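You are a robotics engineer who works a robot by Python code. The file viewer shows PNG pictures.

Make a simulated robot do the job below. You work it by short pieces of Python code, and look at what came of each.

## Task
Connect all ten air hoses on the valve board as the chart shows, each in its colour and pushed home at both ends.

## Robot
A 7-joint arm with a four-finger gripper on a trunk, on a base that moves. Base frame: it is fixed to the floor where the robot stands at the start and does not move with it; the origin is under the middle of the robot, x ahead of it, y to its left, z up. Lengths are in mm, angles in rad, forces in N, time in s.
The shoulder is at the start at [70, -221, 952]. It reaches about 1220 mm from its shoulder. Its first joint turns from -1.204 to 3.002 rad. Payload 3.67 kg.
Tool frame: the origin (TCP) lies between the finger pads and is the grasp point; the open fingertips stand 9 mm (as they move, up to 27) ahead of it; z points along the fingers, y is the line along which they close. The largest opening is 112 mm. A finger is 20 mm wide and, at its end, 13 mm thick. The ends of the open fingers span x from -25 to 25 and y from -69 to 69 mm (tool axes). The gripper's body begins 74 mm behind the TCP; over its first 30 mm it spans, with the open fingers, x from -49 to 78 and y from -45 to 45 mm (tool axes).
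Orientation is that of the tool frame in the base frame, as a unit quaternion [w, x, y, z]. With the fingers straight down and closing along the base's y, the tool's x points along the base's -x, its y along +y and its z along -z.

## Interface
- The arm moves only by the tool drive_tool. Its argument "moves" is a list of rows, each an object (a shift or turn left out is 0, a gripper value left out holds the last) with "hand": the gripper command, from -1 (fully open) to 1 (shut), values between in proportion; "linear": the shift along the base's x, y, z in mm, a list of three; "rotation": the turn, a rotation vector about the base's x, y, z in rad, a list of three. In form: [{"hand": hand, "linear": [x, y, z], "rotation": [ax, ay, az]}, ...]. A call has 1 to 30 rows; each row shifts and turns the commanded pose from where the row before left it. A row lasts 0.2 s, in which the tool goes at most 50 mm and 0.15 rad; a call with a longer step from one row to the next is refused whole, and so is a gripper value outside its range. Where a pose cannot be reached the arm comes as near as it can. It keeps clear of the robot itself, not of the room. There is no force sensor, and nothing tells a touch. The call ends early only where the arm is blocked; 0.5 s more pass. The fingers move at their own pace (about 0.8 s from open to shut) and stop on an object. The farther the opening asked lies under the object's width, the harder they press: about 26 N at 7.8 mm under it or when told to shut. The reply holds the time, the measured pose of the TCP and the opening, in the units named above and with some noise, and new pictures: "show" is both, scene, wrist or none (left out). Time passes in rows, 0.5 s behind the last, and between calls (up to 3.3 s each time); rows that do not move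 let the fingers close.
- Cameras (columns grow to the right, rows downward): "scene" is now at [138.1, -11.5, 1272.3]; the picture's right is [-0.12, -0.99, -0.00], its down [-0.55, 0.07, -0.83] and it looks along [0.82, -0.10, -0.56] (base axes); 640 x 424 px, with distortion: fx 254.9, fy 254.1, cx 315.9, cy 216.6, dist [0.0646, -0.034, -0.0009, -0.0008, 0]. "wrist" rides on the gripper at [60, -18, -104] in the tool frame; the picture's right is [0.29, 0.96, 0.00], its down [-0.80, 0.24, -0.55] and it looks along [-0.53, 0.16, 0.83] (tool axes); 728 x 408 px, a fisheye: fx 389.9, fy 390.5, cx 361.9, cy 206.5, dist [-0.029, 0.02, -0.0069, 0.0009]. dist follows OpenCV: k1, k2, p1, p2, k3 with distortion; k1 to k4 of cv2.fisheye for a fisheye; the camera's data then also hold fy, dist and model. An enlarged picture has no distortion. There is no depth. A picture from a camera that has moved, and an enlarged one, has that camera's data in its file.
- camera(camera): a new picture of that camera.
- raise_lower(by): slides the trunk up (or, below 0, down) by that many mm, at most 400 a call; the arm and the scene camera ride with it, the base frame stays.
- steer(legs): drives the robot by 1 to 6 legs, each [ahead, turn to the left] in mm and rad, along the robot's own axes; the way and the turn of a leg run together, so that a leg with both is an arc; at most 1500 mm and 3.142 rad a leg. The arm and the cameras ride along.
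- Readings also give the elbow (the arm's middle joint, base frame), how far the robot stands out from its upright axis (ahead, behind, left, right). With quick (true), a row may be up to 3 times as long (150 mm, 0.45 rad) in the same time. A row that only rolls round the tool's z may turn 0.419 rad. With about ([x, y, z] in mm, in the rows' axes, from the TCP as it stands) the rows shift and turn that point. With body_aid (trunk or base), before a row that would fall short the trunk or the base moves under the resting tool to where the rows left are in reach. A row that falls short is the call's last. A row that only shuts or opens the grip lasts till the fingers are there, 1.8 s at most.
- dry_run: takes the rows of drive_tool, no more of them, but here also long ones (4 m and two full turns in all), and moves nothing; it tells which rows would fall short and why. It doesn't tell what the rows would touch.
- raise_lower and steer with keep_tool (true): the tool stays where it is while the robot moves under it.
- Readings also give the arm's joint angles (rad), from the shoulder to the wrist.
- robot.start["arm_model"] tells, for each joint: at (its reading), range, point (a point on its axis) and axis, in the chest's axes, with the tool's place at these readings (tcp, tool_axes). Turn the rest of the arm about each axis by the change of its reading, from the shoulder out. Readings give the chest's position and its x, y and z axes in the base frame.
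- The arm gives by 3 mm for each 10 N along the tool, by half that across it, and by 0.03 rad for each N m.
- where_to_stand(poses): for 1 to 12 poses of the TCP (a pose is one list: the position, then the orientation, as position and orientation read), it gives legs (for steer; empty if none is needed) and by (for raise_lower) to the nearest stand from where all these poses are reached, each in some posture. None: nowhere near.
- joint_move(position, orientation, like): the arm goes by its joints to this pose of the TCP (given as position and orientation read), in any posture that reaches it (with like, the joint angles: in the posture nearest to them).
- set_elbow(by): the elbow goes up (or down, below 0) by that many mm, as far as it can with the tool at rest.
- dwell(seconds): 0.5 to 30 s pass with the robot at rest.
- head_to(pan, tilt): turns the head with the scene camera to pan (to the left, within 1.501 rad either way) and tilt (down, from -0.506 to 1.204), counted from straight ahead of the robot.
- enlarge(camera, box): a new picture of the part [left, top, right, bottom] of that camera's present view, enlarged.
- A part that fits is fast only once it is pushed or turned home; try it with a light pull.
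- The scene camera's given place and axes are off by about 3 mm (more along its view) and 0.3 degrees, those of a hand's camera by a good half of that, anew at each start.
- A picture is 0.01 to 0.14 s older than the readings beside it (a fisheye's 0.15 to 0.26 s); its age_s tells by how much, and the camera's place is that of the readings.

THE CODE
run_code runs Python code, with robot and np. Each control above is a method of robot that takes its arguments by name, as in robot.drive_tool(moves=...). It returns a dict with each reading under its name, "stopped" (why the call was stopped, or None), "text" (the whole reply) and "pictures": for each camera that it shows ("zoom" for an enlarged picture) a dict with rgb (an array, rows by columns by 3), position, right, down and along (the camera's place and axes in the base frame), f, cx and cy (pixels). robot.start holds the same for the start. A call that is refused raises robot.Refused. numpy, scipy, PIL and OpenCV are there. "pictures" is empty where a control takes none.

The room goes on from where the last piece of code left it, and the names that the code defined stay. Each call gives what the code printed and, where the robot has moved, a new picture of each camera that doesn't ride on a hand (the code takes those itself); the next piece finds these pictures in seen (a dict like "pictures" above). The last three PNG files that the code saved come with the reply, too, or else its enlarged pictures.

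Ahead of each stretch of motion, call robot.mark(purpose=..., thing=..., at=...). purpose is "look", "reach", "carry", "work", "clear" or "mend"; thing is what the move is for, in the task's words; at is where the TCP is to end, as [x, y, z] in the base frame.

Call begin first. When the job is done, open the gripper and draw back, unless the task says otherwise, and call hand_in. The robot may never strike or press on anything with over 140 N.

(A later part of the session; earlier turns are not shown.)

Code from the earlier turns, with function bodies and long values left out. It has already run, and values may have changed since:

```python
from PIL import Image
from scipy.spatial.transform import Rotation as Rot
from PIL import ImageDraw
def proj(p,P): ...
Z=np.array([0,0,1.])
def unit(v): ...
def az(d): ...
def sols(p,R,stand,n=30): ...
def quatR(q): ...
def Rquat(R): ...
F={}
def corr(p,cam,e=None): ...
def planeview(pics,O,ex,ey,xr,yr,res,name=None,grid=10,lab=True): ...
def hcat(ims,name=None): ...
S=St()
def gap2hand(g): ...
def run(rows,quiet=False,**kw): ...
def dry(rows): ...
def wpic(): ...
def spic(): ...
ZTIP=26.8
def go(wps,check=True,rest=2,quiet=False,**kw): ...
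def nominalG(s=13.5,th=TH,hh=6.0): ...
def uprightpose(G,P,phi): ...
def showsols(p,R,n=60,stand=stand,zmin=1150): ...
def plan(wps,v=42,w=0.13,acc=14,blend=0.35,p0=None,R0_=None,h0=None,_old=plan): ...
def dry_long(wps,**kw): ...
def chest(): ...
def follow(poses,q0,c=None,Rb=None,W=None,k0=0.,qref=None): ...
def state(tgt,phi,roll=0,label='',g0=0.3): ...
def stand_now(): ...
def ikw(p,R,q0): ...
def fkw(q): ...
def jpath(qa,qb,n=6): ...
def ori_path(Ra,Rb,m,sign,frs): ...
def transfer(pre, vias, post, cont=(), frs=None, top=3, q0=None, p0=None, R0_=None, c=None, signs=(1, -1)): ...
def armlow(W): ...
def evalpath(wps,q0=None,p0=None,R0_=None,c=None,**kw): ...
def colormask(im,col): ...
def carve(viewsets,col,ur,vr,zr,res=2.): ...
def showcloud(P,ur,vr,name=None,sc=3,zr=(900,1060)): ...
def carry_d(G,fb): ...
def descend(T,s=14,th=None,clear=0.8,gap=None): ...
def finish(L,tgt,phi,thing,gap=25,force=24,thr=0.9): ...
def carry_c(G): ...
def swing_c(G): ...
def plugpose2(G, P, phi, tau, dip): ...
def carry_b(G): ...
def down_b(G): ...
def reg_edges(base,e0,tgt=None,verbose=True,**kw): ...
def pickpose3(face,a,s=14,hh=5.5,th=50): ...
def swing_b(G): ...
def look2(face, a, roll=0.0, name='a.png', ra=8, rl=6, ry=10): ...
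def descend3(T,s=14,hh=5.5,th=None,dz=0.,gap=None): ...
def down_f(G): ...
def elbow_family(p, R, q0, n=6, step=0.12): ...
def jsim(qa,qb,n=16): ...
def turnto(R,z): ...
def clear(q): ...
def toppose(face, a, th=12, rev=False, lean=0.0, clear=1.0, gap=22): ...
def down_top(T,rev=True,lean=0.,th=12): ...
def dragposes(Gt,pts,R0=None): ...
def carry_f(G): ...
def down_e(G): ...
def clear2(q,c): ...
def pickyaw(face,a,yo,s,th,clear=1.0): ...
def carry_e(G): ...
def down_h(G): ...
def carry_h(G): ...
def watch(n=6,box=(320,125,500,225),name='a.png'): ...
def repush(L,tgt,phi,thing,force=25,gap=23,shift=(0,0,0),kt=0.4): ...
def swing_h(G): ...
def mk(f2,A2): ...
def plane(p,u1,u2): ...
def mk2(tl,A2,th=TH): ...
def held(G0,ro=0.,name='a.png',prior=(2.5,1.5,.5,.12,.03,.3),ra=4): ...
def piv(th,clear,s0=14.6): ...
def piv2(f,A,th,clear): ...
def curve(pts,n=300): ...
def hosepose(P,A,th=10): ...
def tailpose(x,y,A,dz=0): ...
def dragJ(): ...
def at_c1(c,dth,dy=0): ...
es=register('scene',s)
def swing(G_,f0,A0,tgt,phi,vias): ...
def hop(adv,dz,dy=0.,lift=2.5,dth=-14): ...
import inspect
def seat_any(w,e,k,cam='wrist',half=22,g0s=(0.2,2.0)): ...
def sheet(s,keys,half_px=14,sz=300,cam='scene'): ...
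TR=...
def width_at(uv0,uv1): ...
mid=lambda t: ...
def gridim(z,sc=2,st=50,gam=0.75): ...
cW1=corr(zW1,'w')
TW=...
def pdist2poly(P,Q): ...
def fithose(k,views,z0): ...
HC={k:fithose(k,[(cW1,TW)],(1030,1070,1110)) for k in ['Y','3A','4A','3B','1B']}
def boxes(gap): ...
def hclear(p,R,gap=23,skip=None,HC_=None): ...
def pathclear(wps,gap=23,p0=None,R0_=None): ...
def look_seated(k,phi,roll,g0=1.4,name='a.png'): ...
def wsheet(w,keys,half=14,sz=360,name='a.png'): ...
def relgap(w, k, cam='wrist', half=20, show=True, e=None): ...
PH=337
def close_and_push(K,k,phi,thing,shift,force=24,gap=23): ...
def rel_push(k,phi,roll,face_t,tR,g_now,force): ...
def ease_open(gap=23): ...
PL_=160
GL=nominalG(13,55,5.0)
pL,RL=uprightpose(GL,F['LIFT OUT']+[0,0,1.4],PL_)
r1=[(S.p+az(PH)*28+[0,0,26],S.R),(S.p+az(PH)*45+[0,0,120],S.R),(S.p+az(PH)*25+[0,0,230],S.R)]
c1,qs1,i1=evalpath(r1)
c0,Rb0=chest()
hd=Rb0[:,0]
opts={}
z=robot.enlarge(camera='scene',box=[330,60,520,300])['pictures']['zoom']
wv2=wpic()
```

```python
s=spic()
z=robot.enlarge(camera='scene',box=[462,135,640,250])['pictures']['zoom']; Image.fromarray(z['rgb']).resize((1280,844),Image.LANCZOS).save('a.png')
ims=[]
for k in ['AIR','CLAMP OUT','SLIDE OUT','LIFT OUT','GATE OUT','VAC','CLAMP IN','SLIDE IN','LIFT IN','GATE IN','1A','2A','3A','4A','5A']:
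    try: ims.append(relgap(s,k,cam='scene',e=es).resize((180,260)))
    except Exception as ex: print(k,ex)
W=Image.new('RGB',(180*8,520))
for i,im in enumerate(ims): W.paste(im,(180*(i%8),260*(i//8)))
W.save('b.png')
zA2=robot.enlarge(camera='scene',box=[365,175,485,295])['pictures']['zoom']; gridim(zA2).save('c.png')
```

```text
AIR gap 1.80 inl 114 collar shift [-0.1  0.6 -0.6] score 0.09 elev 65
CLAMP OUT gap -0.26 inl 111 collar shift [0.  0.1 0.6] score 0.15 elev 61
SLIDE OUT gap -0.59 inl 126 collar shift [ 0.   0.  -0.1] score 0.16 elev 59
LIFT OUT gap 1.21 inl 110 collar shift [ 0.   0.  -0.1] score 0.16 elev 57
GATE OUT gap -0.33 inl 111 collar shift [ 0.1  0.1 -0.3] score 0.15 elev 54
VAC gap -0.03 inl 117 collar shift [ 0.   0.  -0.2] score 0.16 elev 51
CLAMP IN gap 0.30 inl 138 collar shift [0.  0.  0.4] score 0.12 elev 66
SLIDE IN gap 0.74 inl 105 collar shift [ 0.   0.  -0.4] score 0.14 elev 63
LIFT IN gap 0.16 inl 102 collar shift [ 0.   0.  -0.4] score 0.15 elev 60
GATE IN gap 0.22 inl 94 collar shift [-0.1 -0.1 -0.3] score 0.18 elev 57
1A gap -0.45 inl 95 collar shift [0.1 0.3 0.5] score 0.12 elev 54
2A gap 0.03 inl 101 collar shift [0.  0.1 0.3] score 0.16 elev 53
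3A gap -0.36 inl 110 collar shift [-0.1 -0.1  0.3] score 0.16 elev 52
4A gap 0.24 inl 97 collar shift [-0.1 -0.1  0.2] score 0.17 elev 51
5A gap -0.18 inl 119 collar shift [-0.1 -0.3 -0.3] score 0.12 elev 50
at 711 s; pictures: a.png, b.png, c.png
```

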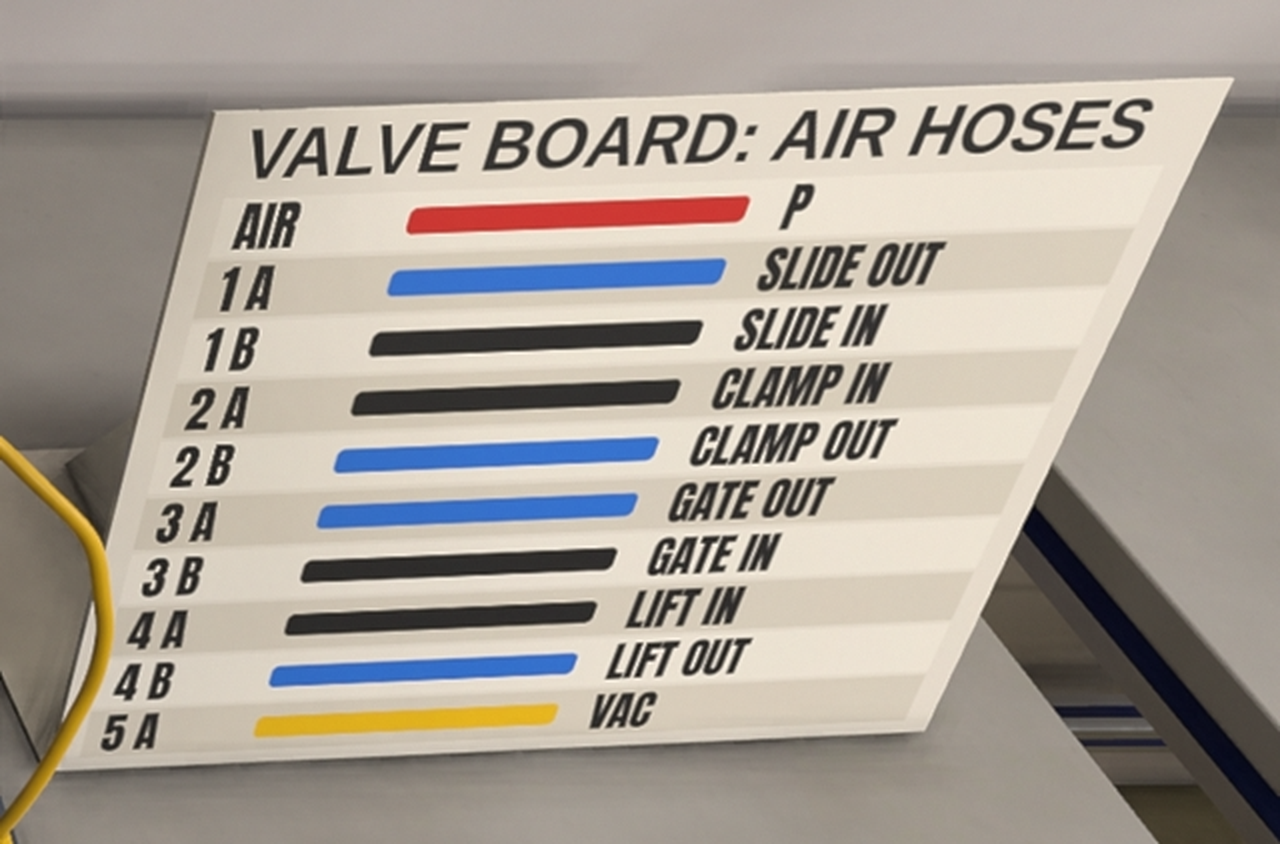

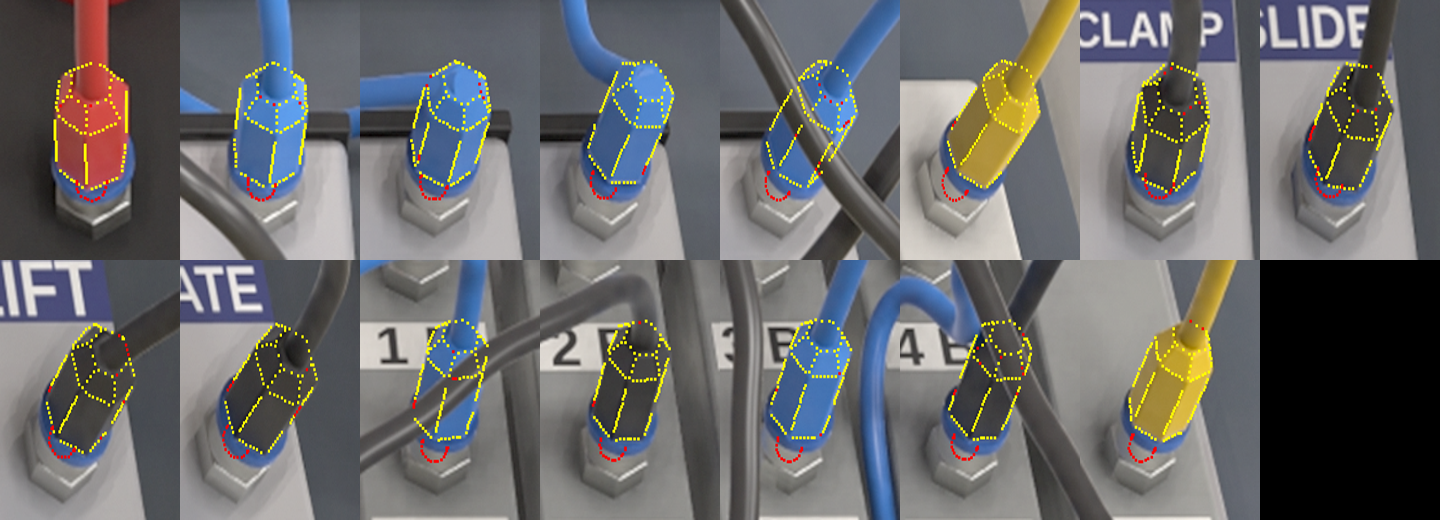

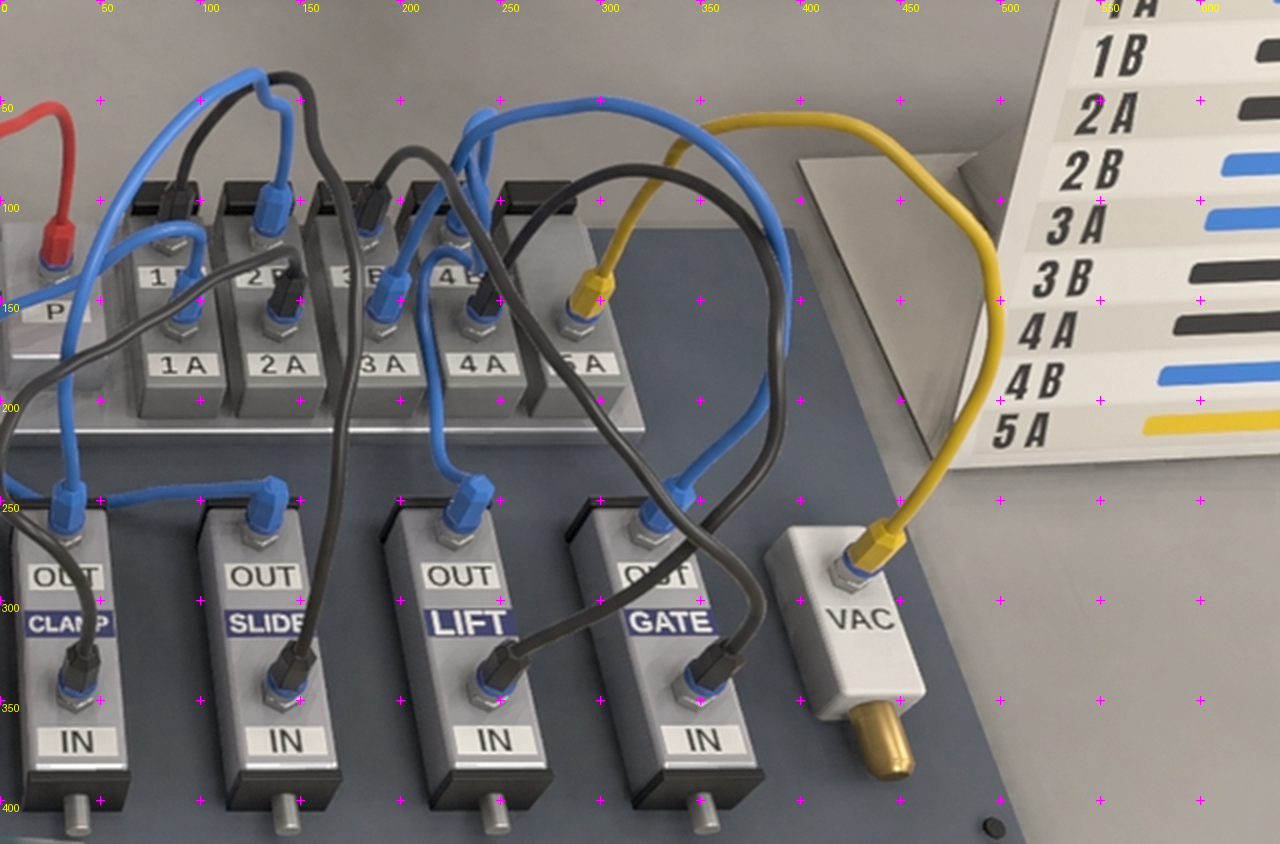

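```python
robot.mark(purpose='mend',thing='blue hose 4B - LIFT OUT, plug at LIFT OUT',at=pL.tolist())
c_old,Rb_old=chest()
r=robot.steer(legs=[[-320,0]]); print(r['text'][:600]); S.last=r
c_new,Rb_new=chest(); dR=Rb_new@Rb_old.T
S.p=c_new+dR@(S.p-c_old); S.R=dR@S.R
print(S.p,np.array(r['position'])-S.p,Rot.from_matrix(quatR(r['orientation'])@S.R.T).as_rotvec()*1000)
s=spic()
zB=robot.enlarge(camera='scene',box=[310,110,450,220])['pictures']['zoom']; gridim(zB).save('a.png')
```

```text
time: 713.8
position: [653.0, 141.5, 1178.8]
orientation: [-0.039, 0.961, -0.192, -0.194]
finger_gap: 23.4
joint angles: [2.25, 0.838, 0.759, 1.712, 2.344, 1.452, 1.058]
elbow: [367.0, -173.8, 1511.9]
trunk travel left (down, up): [-751.0, 89.0]
robot x, y, heading: [-70.8, 368.3, 0.113]
stands out: [831.0, 280.0, 300.0, 691.0]
chest position: [-67.8, 366.3, 1303.3]
chest axes: [[0.9937, 0.1124, 0.0003], [-0.1124, 0.9937, 0.0007], [-0.0002, -0.0007, 1.0]]
head pan, tilt: [0.002, 0.948]
[ 654.17  140.94 1174.92] [-1.17  0.56  3.88] [-5.78  1.29  3.17]
at 714 s; pictures: scene, a.png
```

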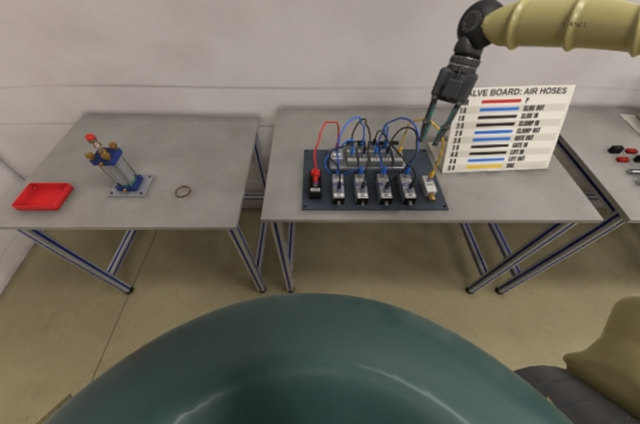

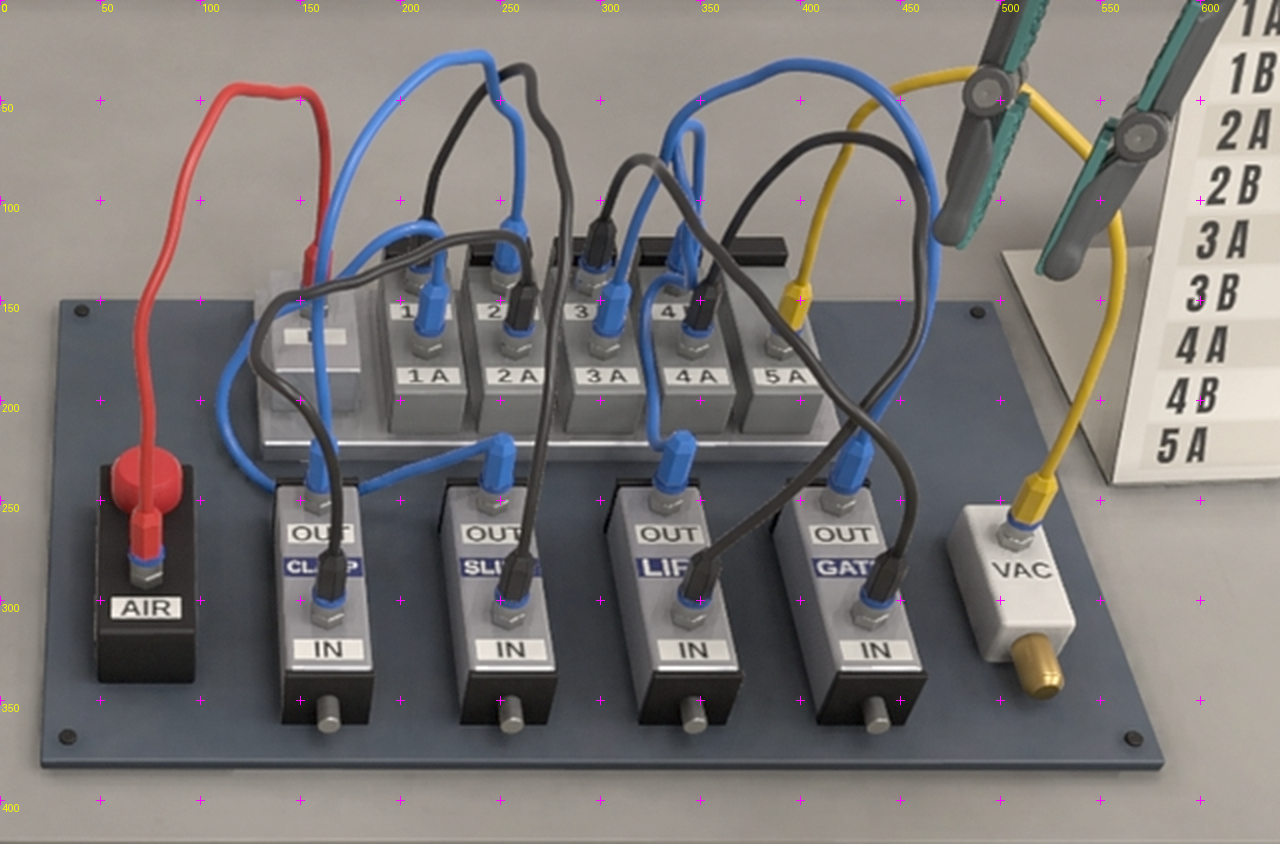

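```python
cB=corr(zB,'s',es)
TB={'1B':[(214,108),(222,80),(238,52),(258,34),(266,48),(276,72),(283,100),(280,140),(274,190),(268,240),(263,276)],
'4A':[(358,140),(366,112),(385,88),(412,70),(440,72),(457,90),(461,130),(458,165),(440,195),(415,225),(385,253),(354,278)],
'3B':[(303,108),(309,88),(321,79),(337,92),(358,122),(390,160),(420,195),(445,222),(455,248),(448,278)],
'2A':[(264,140),(260,122),(245,117),(220,121),(190,133),(160,144),(135,156),(128,175),(138,188),(158,207),(167,235),(167,276)]}
TR['2A']=('2A','CLAMP IN',[(148,137),(145,127),(128,130),(105,143),(80,160),(45,177),(15,195),(2,225),(5,255),(25,270),(42,295),(43,324)])
print([np.round(proj(cB,F[k]+[0,0,27])) for k in ['SLIDE IN','LIFT IN','GATE IN','CLAMP IN']])
for k in ['1B','4A','3B']: HC[k]=fithose(k,[(cW1,TW),(cB,TB)],(1030,1070))
HC['2A']=fithose('2A',[(cB,TB)],(1030,1070))
for phi in (155,160,165):
    for th in (52,55,58):
        Gx=nominalG(13,th,5.0); p,R=uprightpose(Gx,F['LIFT OUT']+[0,0,1.4],phi); print(phi,th,hclear(p,R))
post=[(pL-RL[:,2]*200+[0,0,10],RL),(pL-RL[:,2]*120,RL)]
wL=transfer([],[],post,top=3,cont=[[(pL-RL[:,2]*45,RL),(pL,RL)]])
print(pathclear(wL)); print(dry_long(wL+[(pL,RL)]))
```

```text
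[array([260., 276.]), array([354., 276.]), array([448., 276.]), array([167., 276.])]
1B len 379 cost 6.8 [[909, 332, 947], [907, 331, 982], [900, 320, 1018], [889, 306, 1046], [868, 298, 1061], [839, 295, 1065], [812, 285, 1063], [786, 280, 1055], [759, 279, 1041], [732, 280, 1020], [709, 278, 992], [694, 279, 963], [685, 281, 939]]
4A len 377 cost 6.3 [[875, 189, 947], [874, 187, 976], [872, 180, 1008], [865, 169, 1031], [851, 158, 1050], [832, 146, 1062], [809, 135, 1069], [784, 132, 1067], [758, 131, 1054], [737, 131, 1040], [722, 137, 1025], [711, 148, 1008], [702, 163, 985], [697, 179, 962], [695, 197, 939]]
3B len 380 cost 11.4 [[919, 241, 947], [912, 240, 973], [902, 236, 994], [872, 232, 1017], [828, 227, 1035], [788, 212, 1036], [746, 194, 1041], [723, 172, 1029], [709, 151, 1016], [703, 131, 999], [702, 118, 980], [702, 112, 958], [704, 112, 939]]
2A len 365 cost 10.3 [[864, 281, 947], [850, 289, 978], [825, 308, 1004], [801, 328, 1016], [778, 348, 1022], [755, 375, 1027], [731, 397, 1036], [703, 404, 1038], [683, 400, 1032], [679, 385, 1020], [677, 370, 987], [675, 366, 939]]
155 52 {'Y': 121, '3A': 60, '4A': 2, '3B': 12, '1B': -7, '4B': 2, '2A': 63}
155 55 {'Y': 121, '3A': 60, '4A': 2, '3B': 8, '1B': -7, '4B': 2, '2A': 65}
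155 58 {'Y': 121, '3A': 60, '4A': 2, '3B': 3, '1B': -5, '4B': 2, '2A': 68}
160 52 {'Y': 120, '3A': 59, '4A': -3, '3B': 8, '1B': -3, '4B': 3, '2A': 75}
160 55 {'Y': 120, '3A': 59, '4A': -2, '3B': 4, '1B': -3, '4B': 3, '2A': 76}
160 58 {'Y': 120, '3A': 59, '4A': 0, '3B': -2, '1B': -2, '4B': 3, '2A': 77}
165 52 {'Y': 118, '3A': 58, '4A': -5, '3B': 3, '1B': 5, '4B': 4, '2A': 86}
165 55 {'Y': 118, '3A': 57, '4A': -4, '3B': 0, '1B': 5, '4B': 4, '2A': 86}
165 58 {'Y': 118, '3A': 56, '4A': -3, '3B': -5, '1B': 5, '4B': 4, '2A': 84}
35 -1 [-0.07 -0.31 -0.95] [ 2.07  0.66  0.76  2.13  1.02  1.17 -1.08] {'rows': 26, 'miss': 0.1, 'chart': 290, 'low': 289, 'mar': 0.29, 'dq': 0.11, 'elbow': [444, -101, 1483]} [{'rows': 5, 'miss': 0.1, 'chart': 301, 'low': 191, 'mar': 0.41, 'dq': 0.06, 'elbow': [475, -85, 1420]}]
35 -1 [-0.23 -0.57 -0.79] [ 2.03  0.7   0.82  2.13  1.    1.21 -1.11] {'rows': 26, 'miss': 0.1, 'chart': 289, 'low': 263, 'mar': 0.25, 'dq': 0.12, 'elbow': [444, -113, 1464]} [{'rows': 5, 'miss': 0.1, 'chart': 301, 'low': 191, 'mar': 0.41, 'dq': 0.06, 'elbow': [472, -97, 1404]}]
36 -1 [ 0.26 -0.3  -0.92] [ 2.17  0.56  0.61  2.13  1.05  1.05 -1.  ] {'rows': 27, 'miss': 0.1, 'chart': 291, 'low': 289, 'mar': 0.29, 'dq': 0.11, 'elbow': [443, -58, 1535]} [{'rows': 5, 'miss': 0.1, 'chart': 301, 'low': 191, 'mar': 0.41, 'dq': 0.06, 'elbow': [481, -44, 1463]}]
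{'Y': 157, '3A': 119, '4A': 52, '3B': 37, '1B': 25, '4B': 104, '2A': 92}
(32, 2, 'every row is in reach')
at 714 s; pictures: scene
```

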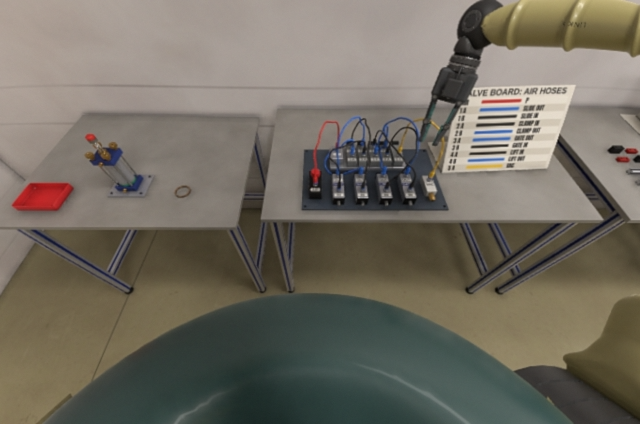

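```python
go(wL,v=38)
wv3=wpic(); Image.fromarray(wv3['rgb']).resize((1456,816),Image.LANCZOS).save('a.png')
for k in F: 
    u=proj(corr(wv3,'w'),F[k]); print(k,np.round(u),end='; ')
```

```text
t 720.4 pos [671.6, 239.7, 1036.1] err [-2.83  0.22  3.81] [ 7.84 -3.19  1.78] gap 23.4 q [ 2.08  0.67  0.76  2.14  1.02  1.17 -1.08] elbow [438.9, -106.6, 1482.3] chest z 1302.1
CLAMP IN [633.  11.]; CLAMP OUT [602.  94.]; SLIDE IN [485.  -5.]; SLIDE OUT [483.  84.]; LIFT IN [331.  -0.]; LIFT OUT [360.  82.]; GATE IN [210.  20.]; GATE OUT [255.  88.]; 1A [505. 171.]; 1B [499. 196.]; 2A [454. 168.]; 2B [454. 193.]; 3A [403. 166.]; 3B [409. 190.]; 4A [354. 164.]; 4B [365. 188.]; 5A [308. 162.]; P [558. 191.]; AIR [733.  67.]; VAC [167.  79.];
at 720 s; pictures: scene, a.png
```

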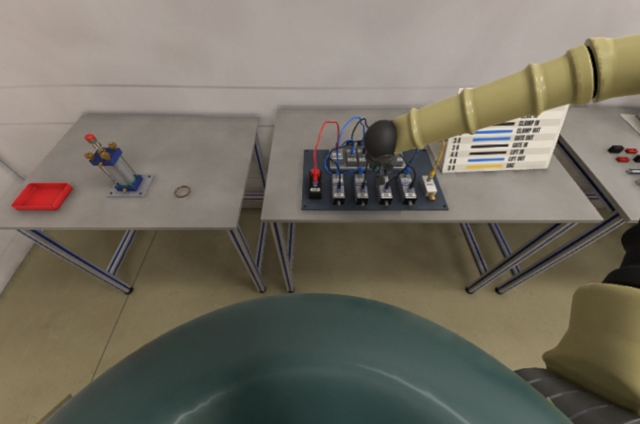

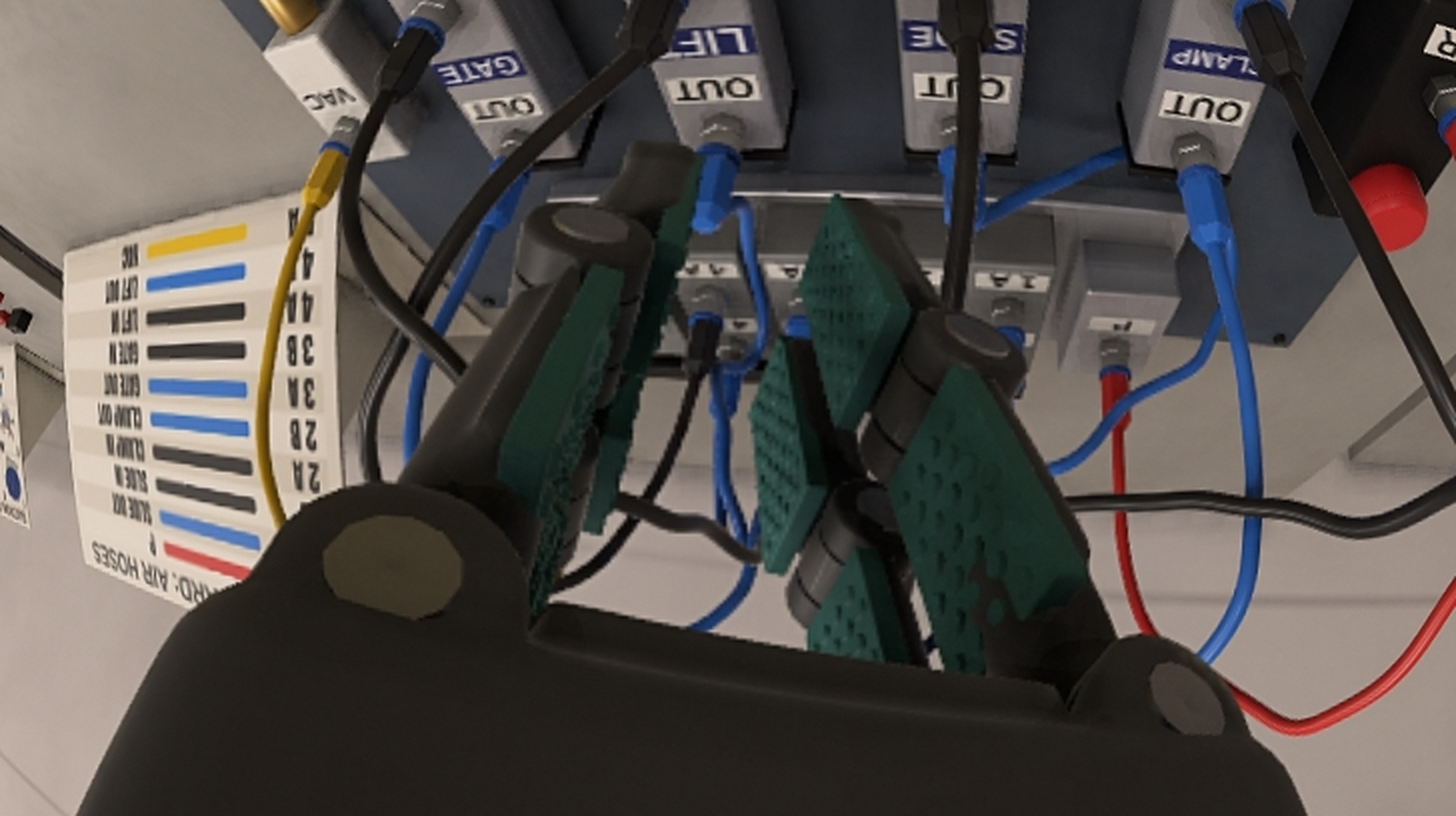

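```python
def zoom_at(cam,base,P,half_px=None,half_mm=20):
    pc=corr(base,cam); u=proj(pc,P); d=np.linalg.norm(np.array(P)-pc['position']); H,W=base['rgb'].shape[:2]
    h=half_px or max(half_mm/d*base['f'],20); u=np.clip(u,[h*0.2,h*0.2],[W-h*0.2,H-h*0.2])
    box=[int(max(0,u[0]-h)),int(max(0,u[1]-h)),int(min(W,u[0]+h)),int(min(H,u[1]+h))]
    return robot.enlarge(camera=cam,box=box)['pictures']['zoom']
ims=[]
for k in ['LIFT OUT','CLAMP OUT','CLAMP IN','GATE IN','AIR','VAC']:
    try: ims.append(relgap(wv3,k).resize((230,330)))
    except Exception as ex: print(k,ex)
hcat(ims,'b.png')
K=look_seated('LIFT OUT',PL_,np.radians(33))
```

```text
LIFT OUT gap 1.86 inl 81 collar shift [-0.1 -0.6 -0.1] score 0.36 elev 40
CLAMP OUT gap 0.03 inl 106 collar shift [ 0.5 -0.8 -1.2] score 0.50 elev 39
CLAMP IN gap 0.13 inl 88 collar shift [ 0.8 -0.9 -1.6] score 0.47 elev 48
GATE IN gap 0.10 inl 90 collar shift [0.1 0.1 0.6] score 0.42 elev 41
AIR gap 0.49 inl 42 collar shift [ 0.8 -0.5 -1.9] score 0.41 elev 37
VAC gap 0.16 inl 104 collar shift [0.3 0.3 0.3] score 0.29 elev 31
edges [] e [0. 0. 0. 0. 0. 0.]
LIFT OUT face-collar [-0.11 -0.55  1.73] tilt [ 0.08 -0.12] inl 83
roll 32.99460597222621 tool-cmd [-3.37 -0.73  4.19] [ 3.78 -4.13  3.16] face in tool [-13.28   0.35 159.51]
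at 720 s; pictures: b.png, a.png
```

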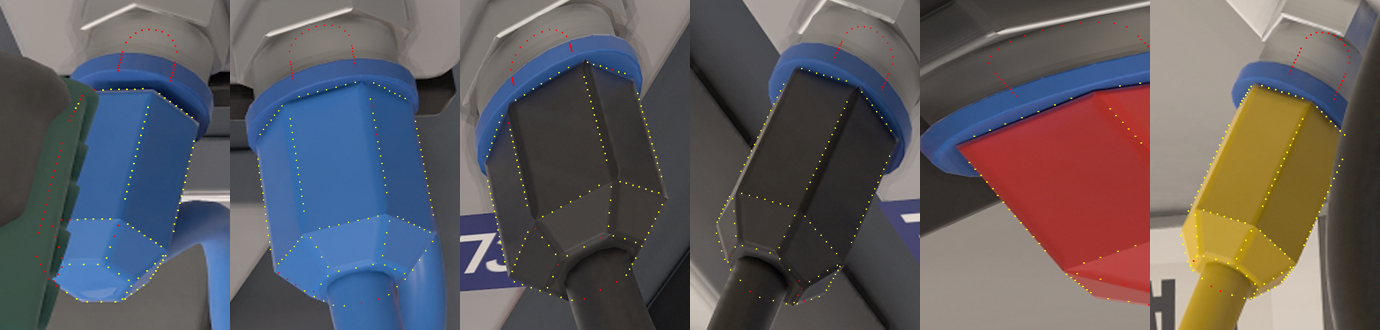

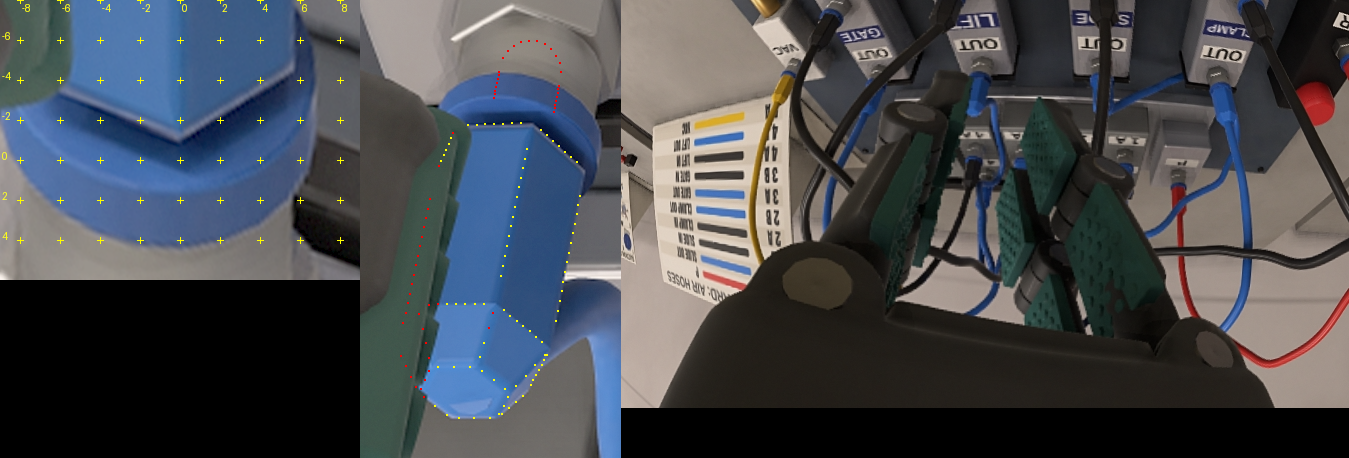

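```python
def pview(w,k,half=20,cam='wrist',e=None):
    z=zoom_at(cam,w,F[k]+[0,0,4],half_mm=half); cz=corr(z,cam[0],e); v=unit((F[k]-cz['position'])*[1,1,0]); ex=np.cross(v,Z)
    im=planeview([cz],F[k]-v*6.5,ex,-Z,(-10,10),(-12,10),0.07,grid=2).point(lambda v:int(255*(v/255)**0.6)); ImageDraw.Draw(im).text((5,15),k+' el %.0f'%np.degrees(np.arcsin(-unit(F[k]-cz['position'])[2])),fill=(255,255,255)); return im
hcat([pview(wv3,k) for k in ['AIR','CLAMP IN','SLIDE IN','LIFT IN','SLIDE OUT']],'a.png')
```

```text
at 720 s; pictures: a.png
```

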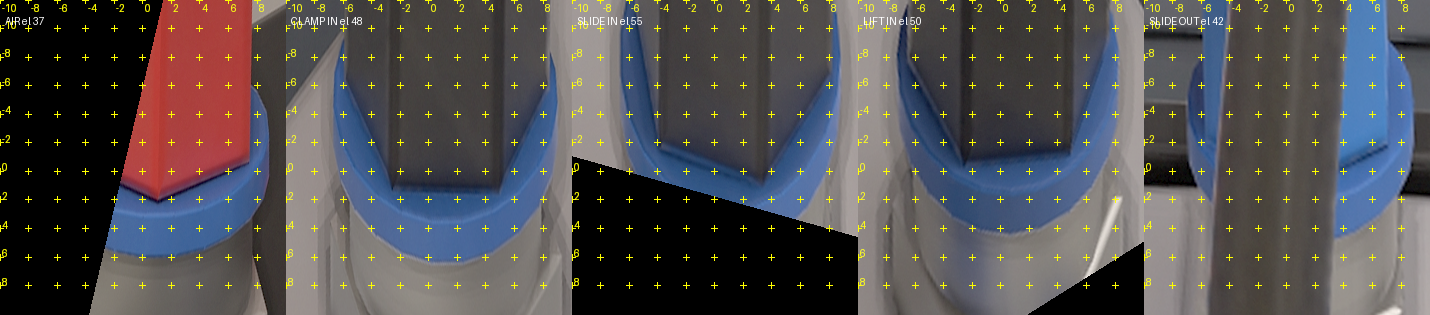

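```python
bp=K['tp']-S.p; bR=K['tR']@S.R.T
pT,RT=uprightpose(GL,K['gg']['face'],PL_); pT=pT+[0,0,0.8]
go([(pT-bp-RT[:,2]*30,bR.T@RT),(pT-bp,bR.T@RT)],v=26,acc=10)
K=look_seated('LIFT OUT',PL_,np.radians(33),g0=1.8); print(GL['face'],'C2',K['tp']+K['tR']@[25,0,ZTIP])
z=robot.enlarge(camera='scene',box=[330,110,450,215])['pictures']['zoom']; Image.fromarray(z['rgb']).save('b.png')
```

```text
t 722.2 pos [742.1, 218.0, 934.3] err [-0.27  1.89  3.37] [8.01 1.66 1.18] gap 23.4 q [ 1.91  0.63  0.72  1.92  0.92  1.04 -1.11] elbow [477.4, -83.7, 1419.9] chest z 1301.8
edges ['SLIDE IN 18/31', 'SLIDE OUT 27/32', 'LIFT IN 26/28', 'LIFT OUT 23/24', 'GATE IN 23/31', 'GATE OUT 6/8', '1A 27/31', '4A 25/31', 'VAC 22/32'] e [-0.39 -0.03  0.86  2.52 -0.74  1.2 ]
LIFT OUT face-collar [0.06 0.24 1.99] tilt [0.46 0.35] inl 79
roll 28.528349058046572 tool-cmd [-1.06  2.04  3.23] [6.7  4.71 1.46] face in tool [-12.91  -2.53  33.35]
[-13.45   0.    34.58] C2 [736.2  220.02 897.91]
at 722 s; pictures: scene, a.png, b.png
```

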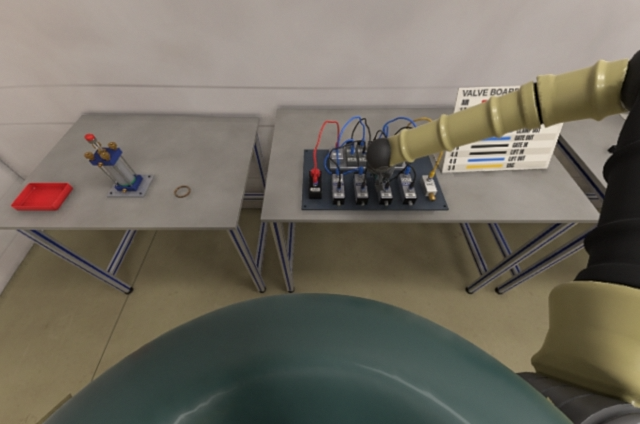

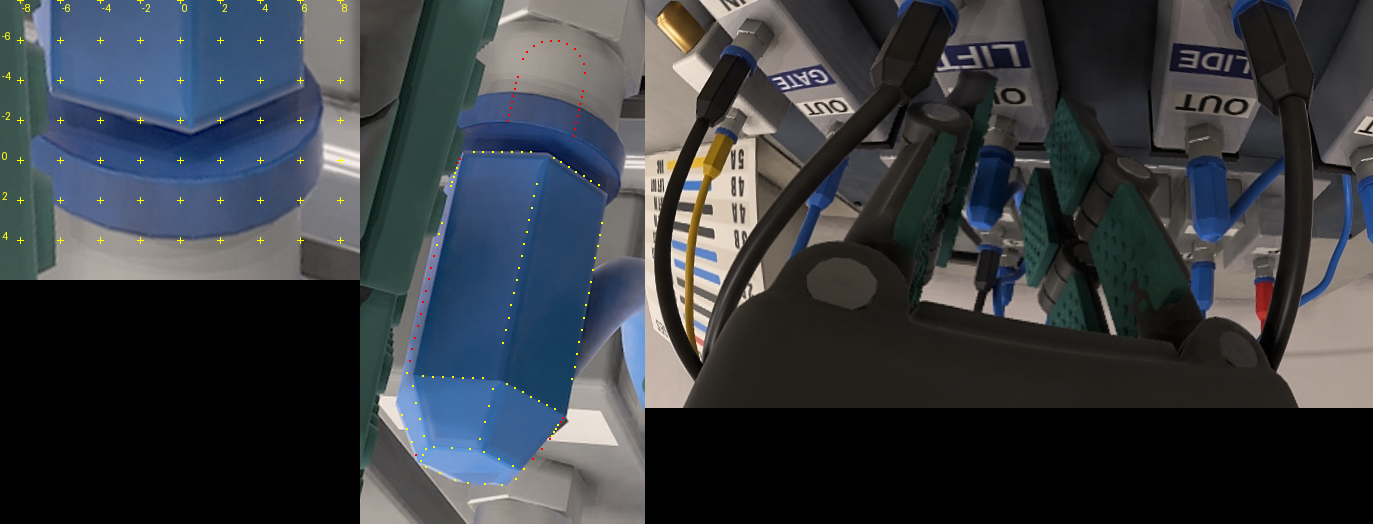

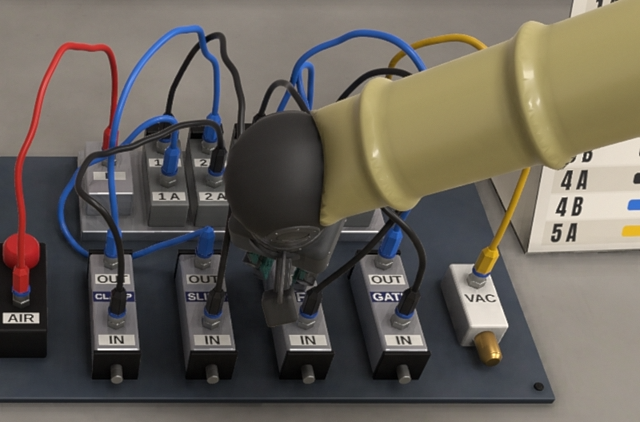

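```python
sh=S.R[:,1]*-2.5+np.array([0,0,3.0])
run([{'linear':(sh*.7).tolist()},{'linear':(sh*.3).tolist(),'hand':gap2hand(19)},{'hand':1.0},{'hand':1.0}])
st=state('LIFT OUT',PL_,K['gg']['roll'],'gripped',g0=1.0); print('C2',S.tp+S.tR@[25,0,ZTIP])
if 11<S.last['finger_gap']<16.5 and (S.tp+S.tR@[25,0,ZTIP])[2]>898.8:
    ft=S.face_t.copy(); ft[1]=0
    rel_push('LIFT OUT',PL_,K['gg']['roll'],ft,S.tR.copy(),1.9,28)
    st2=state('LIFT OUT',PL_,K['gg']['roll'],'push'); print('C2',S.tp+S.tR@[25,0,ZTIP]); hcat([st,st2,Image.fromarray(S.w['rgb'])],'a.png')
else: hcat([st,Image.fromarray(S.w['rgb'])],'a.png')
```

```text
t 723.6 pos [741.9, 215.3, 935.5] err [0.39 1.53 1.56] [7.42 1.77 3.06] gap 13.4 q [ 1.91  0.64  0.72  1.93  0.92  1.04 -1.11] elbow [473.9, -86.4, 1421.5] chest z 1301.8
gripped gap 1.87 inl 68 tool-cmd [-1.41  2.03  2.45] rot [8.5  2.57 2.81] face in tool [-11.75  -0.25  35.46]
C2 [735.06 217.71 900.14]
push by [ 1.85 -0.67 -8.95]
t 724.6 pos [739.5, 215.2, 934.0] err [-3.86  2.1   9.01] [  6.13 -14.08   4.92] gap 13.4 q [ 1.91  0.64  0.72  1.92  0.93  1.02 -1.12] elbow [471.4, -86.1, 1418.6] chest z 1301.2
push gap 0.13 inl 66 tool-cmd [-3.01  2.31  9.65] rot [  7.67 -14.87   6.81] face in tool [-11.88  -0.25  35.23]
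C2 [735.08 217.58 898.44]
at 725 s; pictures: scene, a.png
```

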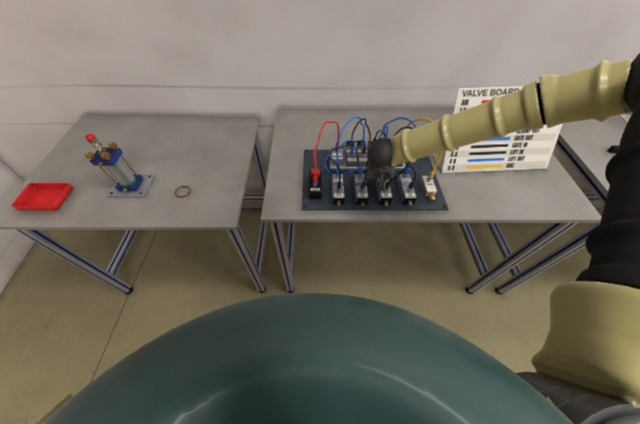

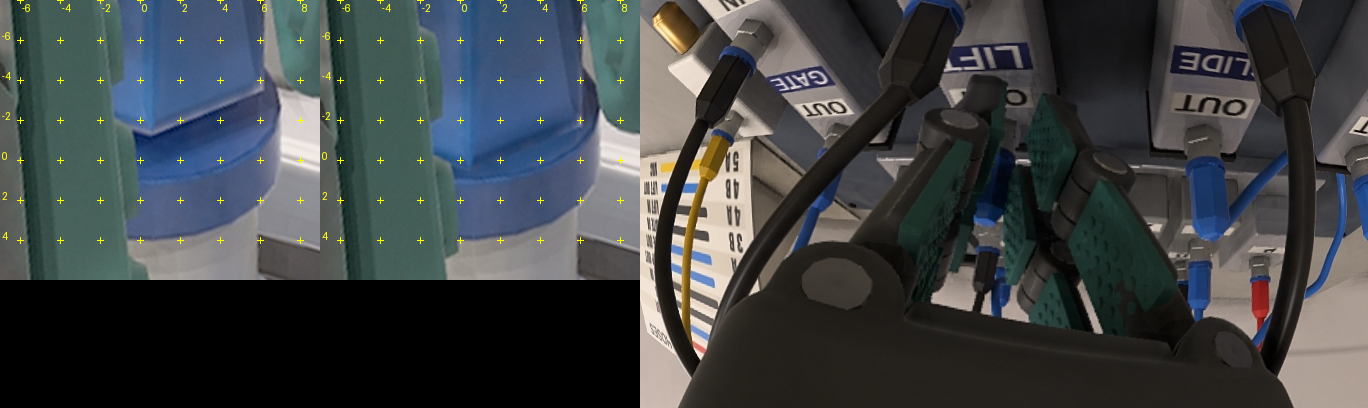

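```python
robot.mark(purpose='clear',thing='blue hose 4B - LIFT OUT, plug at LIFT OUT',at=(S.p-S.R[:,2]*200).tolist())
ease_open(23)
w=wpic(); st=state('LIFT OUT',PL_,K['gg']['roll'],'released')
ims=[]
for k in ['LIFT OUT','SLIDE OUT','SLIDE IN','LIFT IN','GATE IN','1A']:
    try: ims.append(relgap(w,k).resize((230,330)))
    except Exception as ex: print(k,ex)
hcat(ims,'b.png')
hcat([pview(w,k) for k in ['LIFT OUT','SLIDE OUT','SLIDE IN','LIFT IN','1A']],'a.png')
z=robot.enlarge(camera='scene',box=[350,140,430,215])['pictures']['zoom']; hcat([Image.fromarray(z['rgb']).point(lambda v:int(255*(v/255)**0.6)),Image.fromarray(w['rgb']).point(lambda v:int(255*(v/255)**0.7))],'c.png')
```

```text
t 725.7 pos [741.0, 214.4, 933.3] err [-0.95  0.52  2.78] [12.29  0.93  4.92] gap 23.2 q [ 1.91  0.64  0.72  1.92  0.92  1.03 -1.11] elbow [474.0, -85.2, 1418.6] chest z 1300.7
released gap -0.43 inl 78 tool-cmd [-2.    1.73  2.78] rot [14.09 -2.67  5.39] face in tool [-12.73  -0.69  35.11]
LIFT OUT gap 0.59 inl 105 collar shift [-0.2 -1.  -1. ] score 0.37 elev 28
SLIDE OUT gap 0.15 inl 104 collar shift [ 0.2 -0.5 -1.4] score 0.47 elev 28
SLIDE IN gap 0.50 inl 107 collar shift [ 0.2 -0.2 -2.3] score 0.34 elev 46
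LIFT IN gap 0.20 inl 96 collar shift [-0.6 -1.  -0.9] score 0.39 elev 46
GATE IN gap 0.08 inl 94 collar shift [-0.9 -0.5 -0.4] score 0.39 elev 28
1A gap 0.12 inl 96 collar shift [ 0.2 -0.6 -1. ] score 0.46 elev 15
at 726 s; pictures: scene, b.png, a.png, c.png
```

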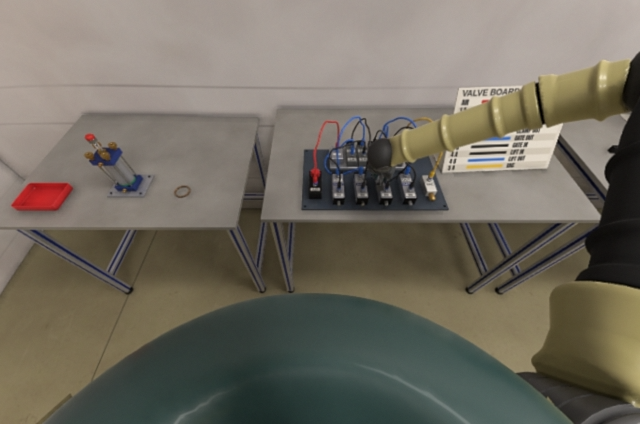

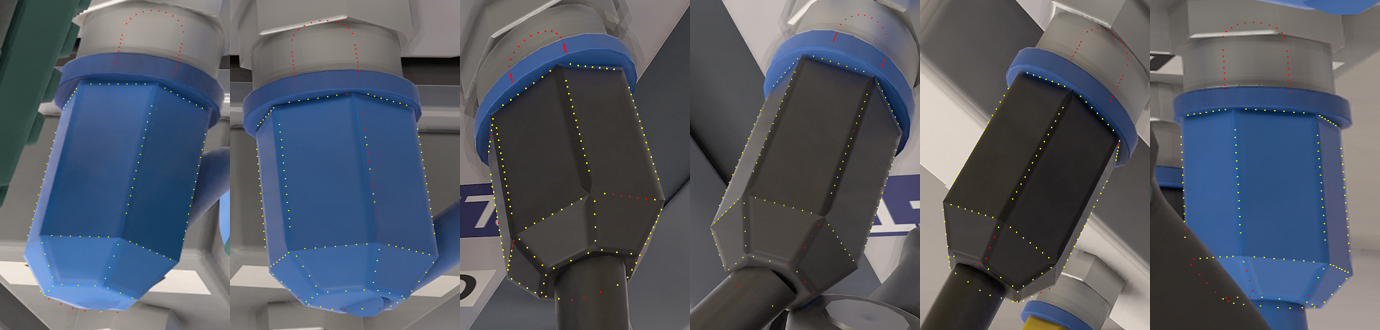

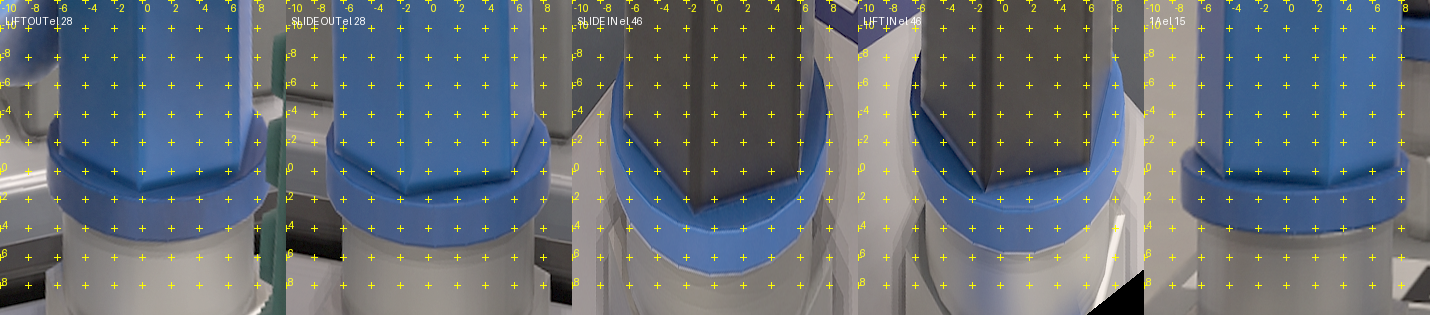

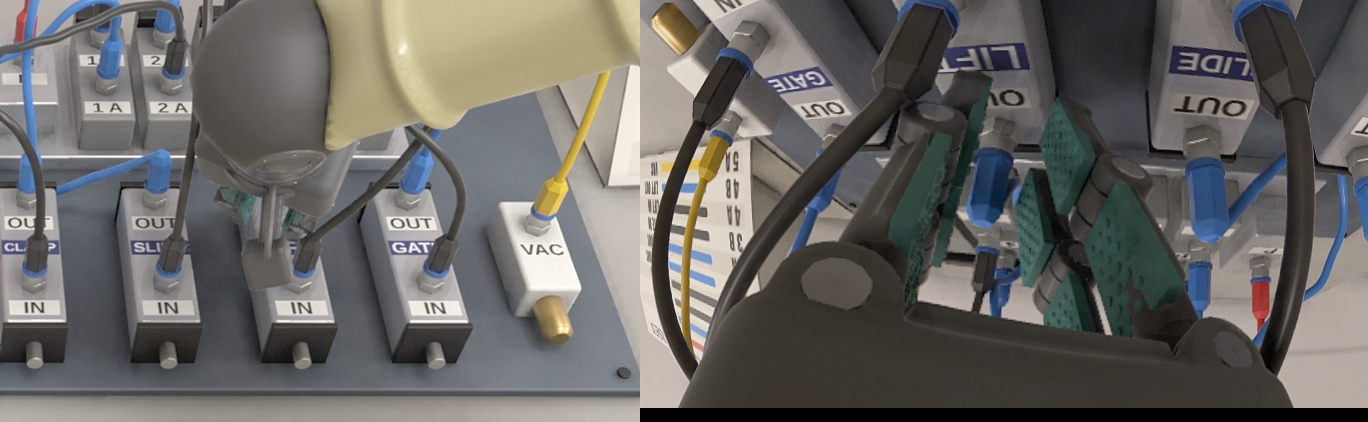

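```python
zt=S.R[:,2].copy()
wR=[(S.p-zt*60,S.R),(S.p-zt*150,S.R),(S.p-zt*215+[0,-25,25],S.R)]
rows,poses=plan(wR,v=32); 
for m,(p,R) in zip(rows,poses):
    d=np.linalg.norm(p-S.p); m['hand']=gap2hand(23) if d<150 else -1.0
rows+=[{'hand':-1.0} for _ in range(3)]
print(pathclear(wR),[ (round(np.linalg.norm(p-S.p)),min(hclear(p,R,112).values())) for p,R in poses]); t=dry(rows); print(t)
if 'every row is in reach' in t:
    robot.mark(purpose='clear',thing='blue hose 4B - LIFT OUT, plug at LIFT OUT',at=wR[-1][0].tolist())
    run(rows)
    wv4=wpic(); Image.fromarray(wv4['rgb']).resize((1456,816),Image.LANCZOS).save('b.png')
    z=robot.enlarge(camera='scene',box=[295,105,465,220])['pictures']['zoom']; Image.fromarray(z['rgb']).resize((1280,844),Image.LANCZOS).save('a.png')
```

```text
{'Y': 123, '3A': 59, '4A': -1, '3B': 4, '1B': -2, '4B': 5, '2A': 76} [(14, -7), (41, -9), (72, -9), (103, -4), (134, 11), (164, 40), (193, 69), (220, 94), (233, 107)]
every row is in reach
t 728.2 pos [629.3, 233.6, 1138.7] err [1.64 1.79 6.2 ] [10.2  -0.62 10.67] gap 111.6 q [ 2.26  0.74  0.8   2.25  1.19  1.24 -1.17] elbow [390.3, -134.9, 1541.3] chest z 1302.9
at 728 s; pictures: scene, b.png, a.png
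```

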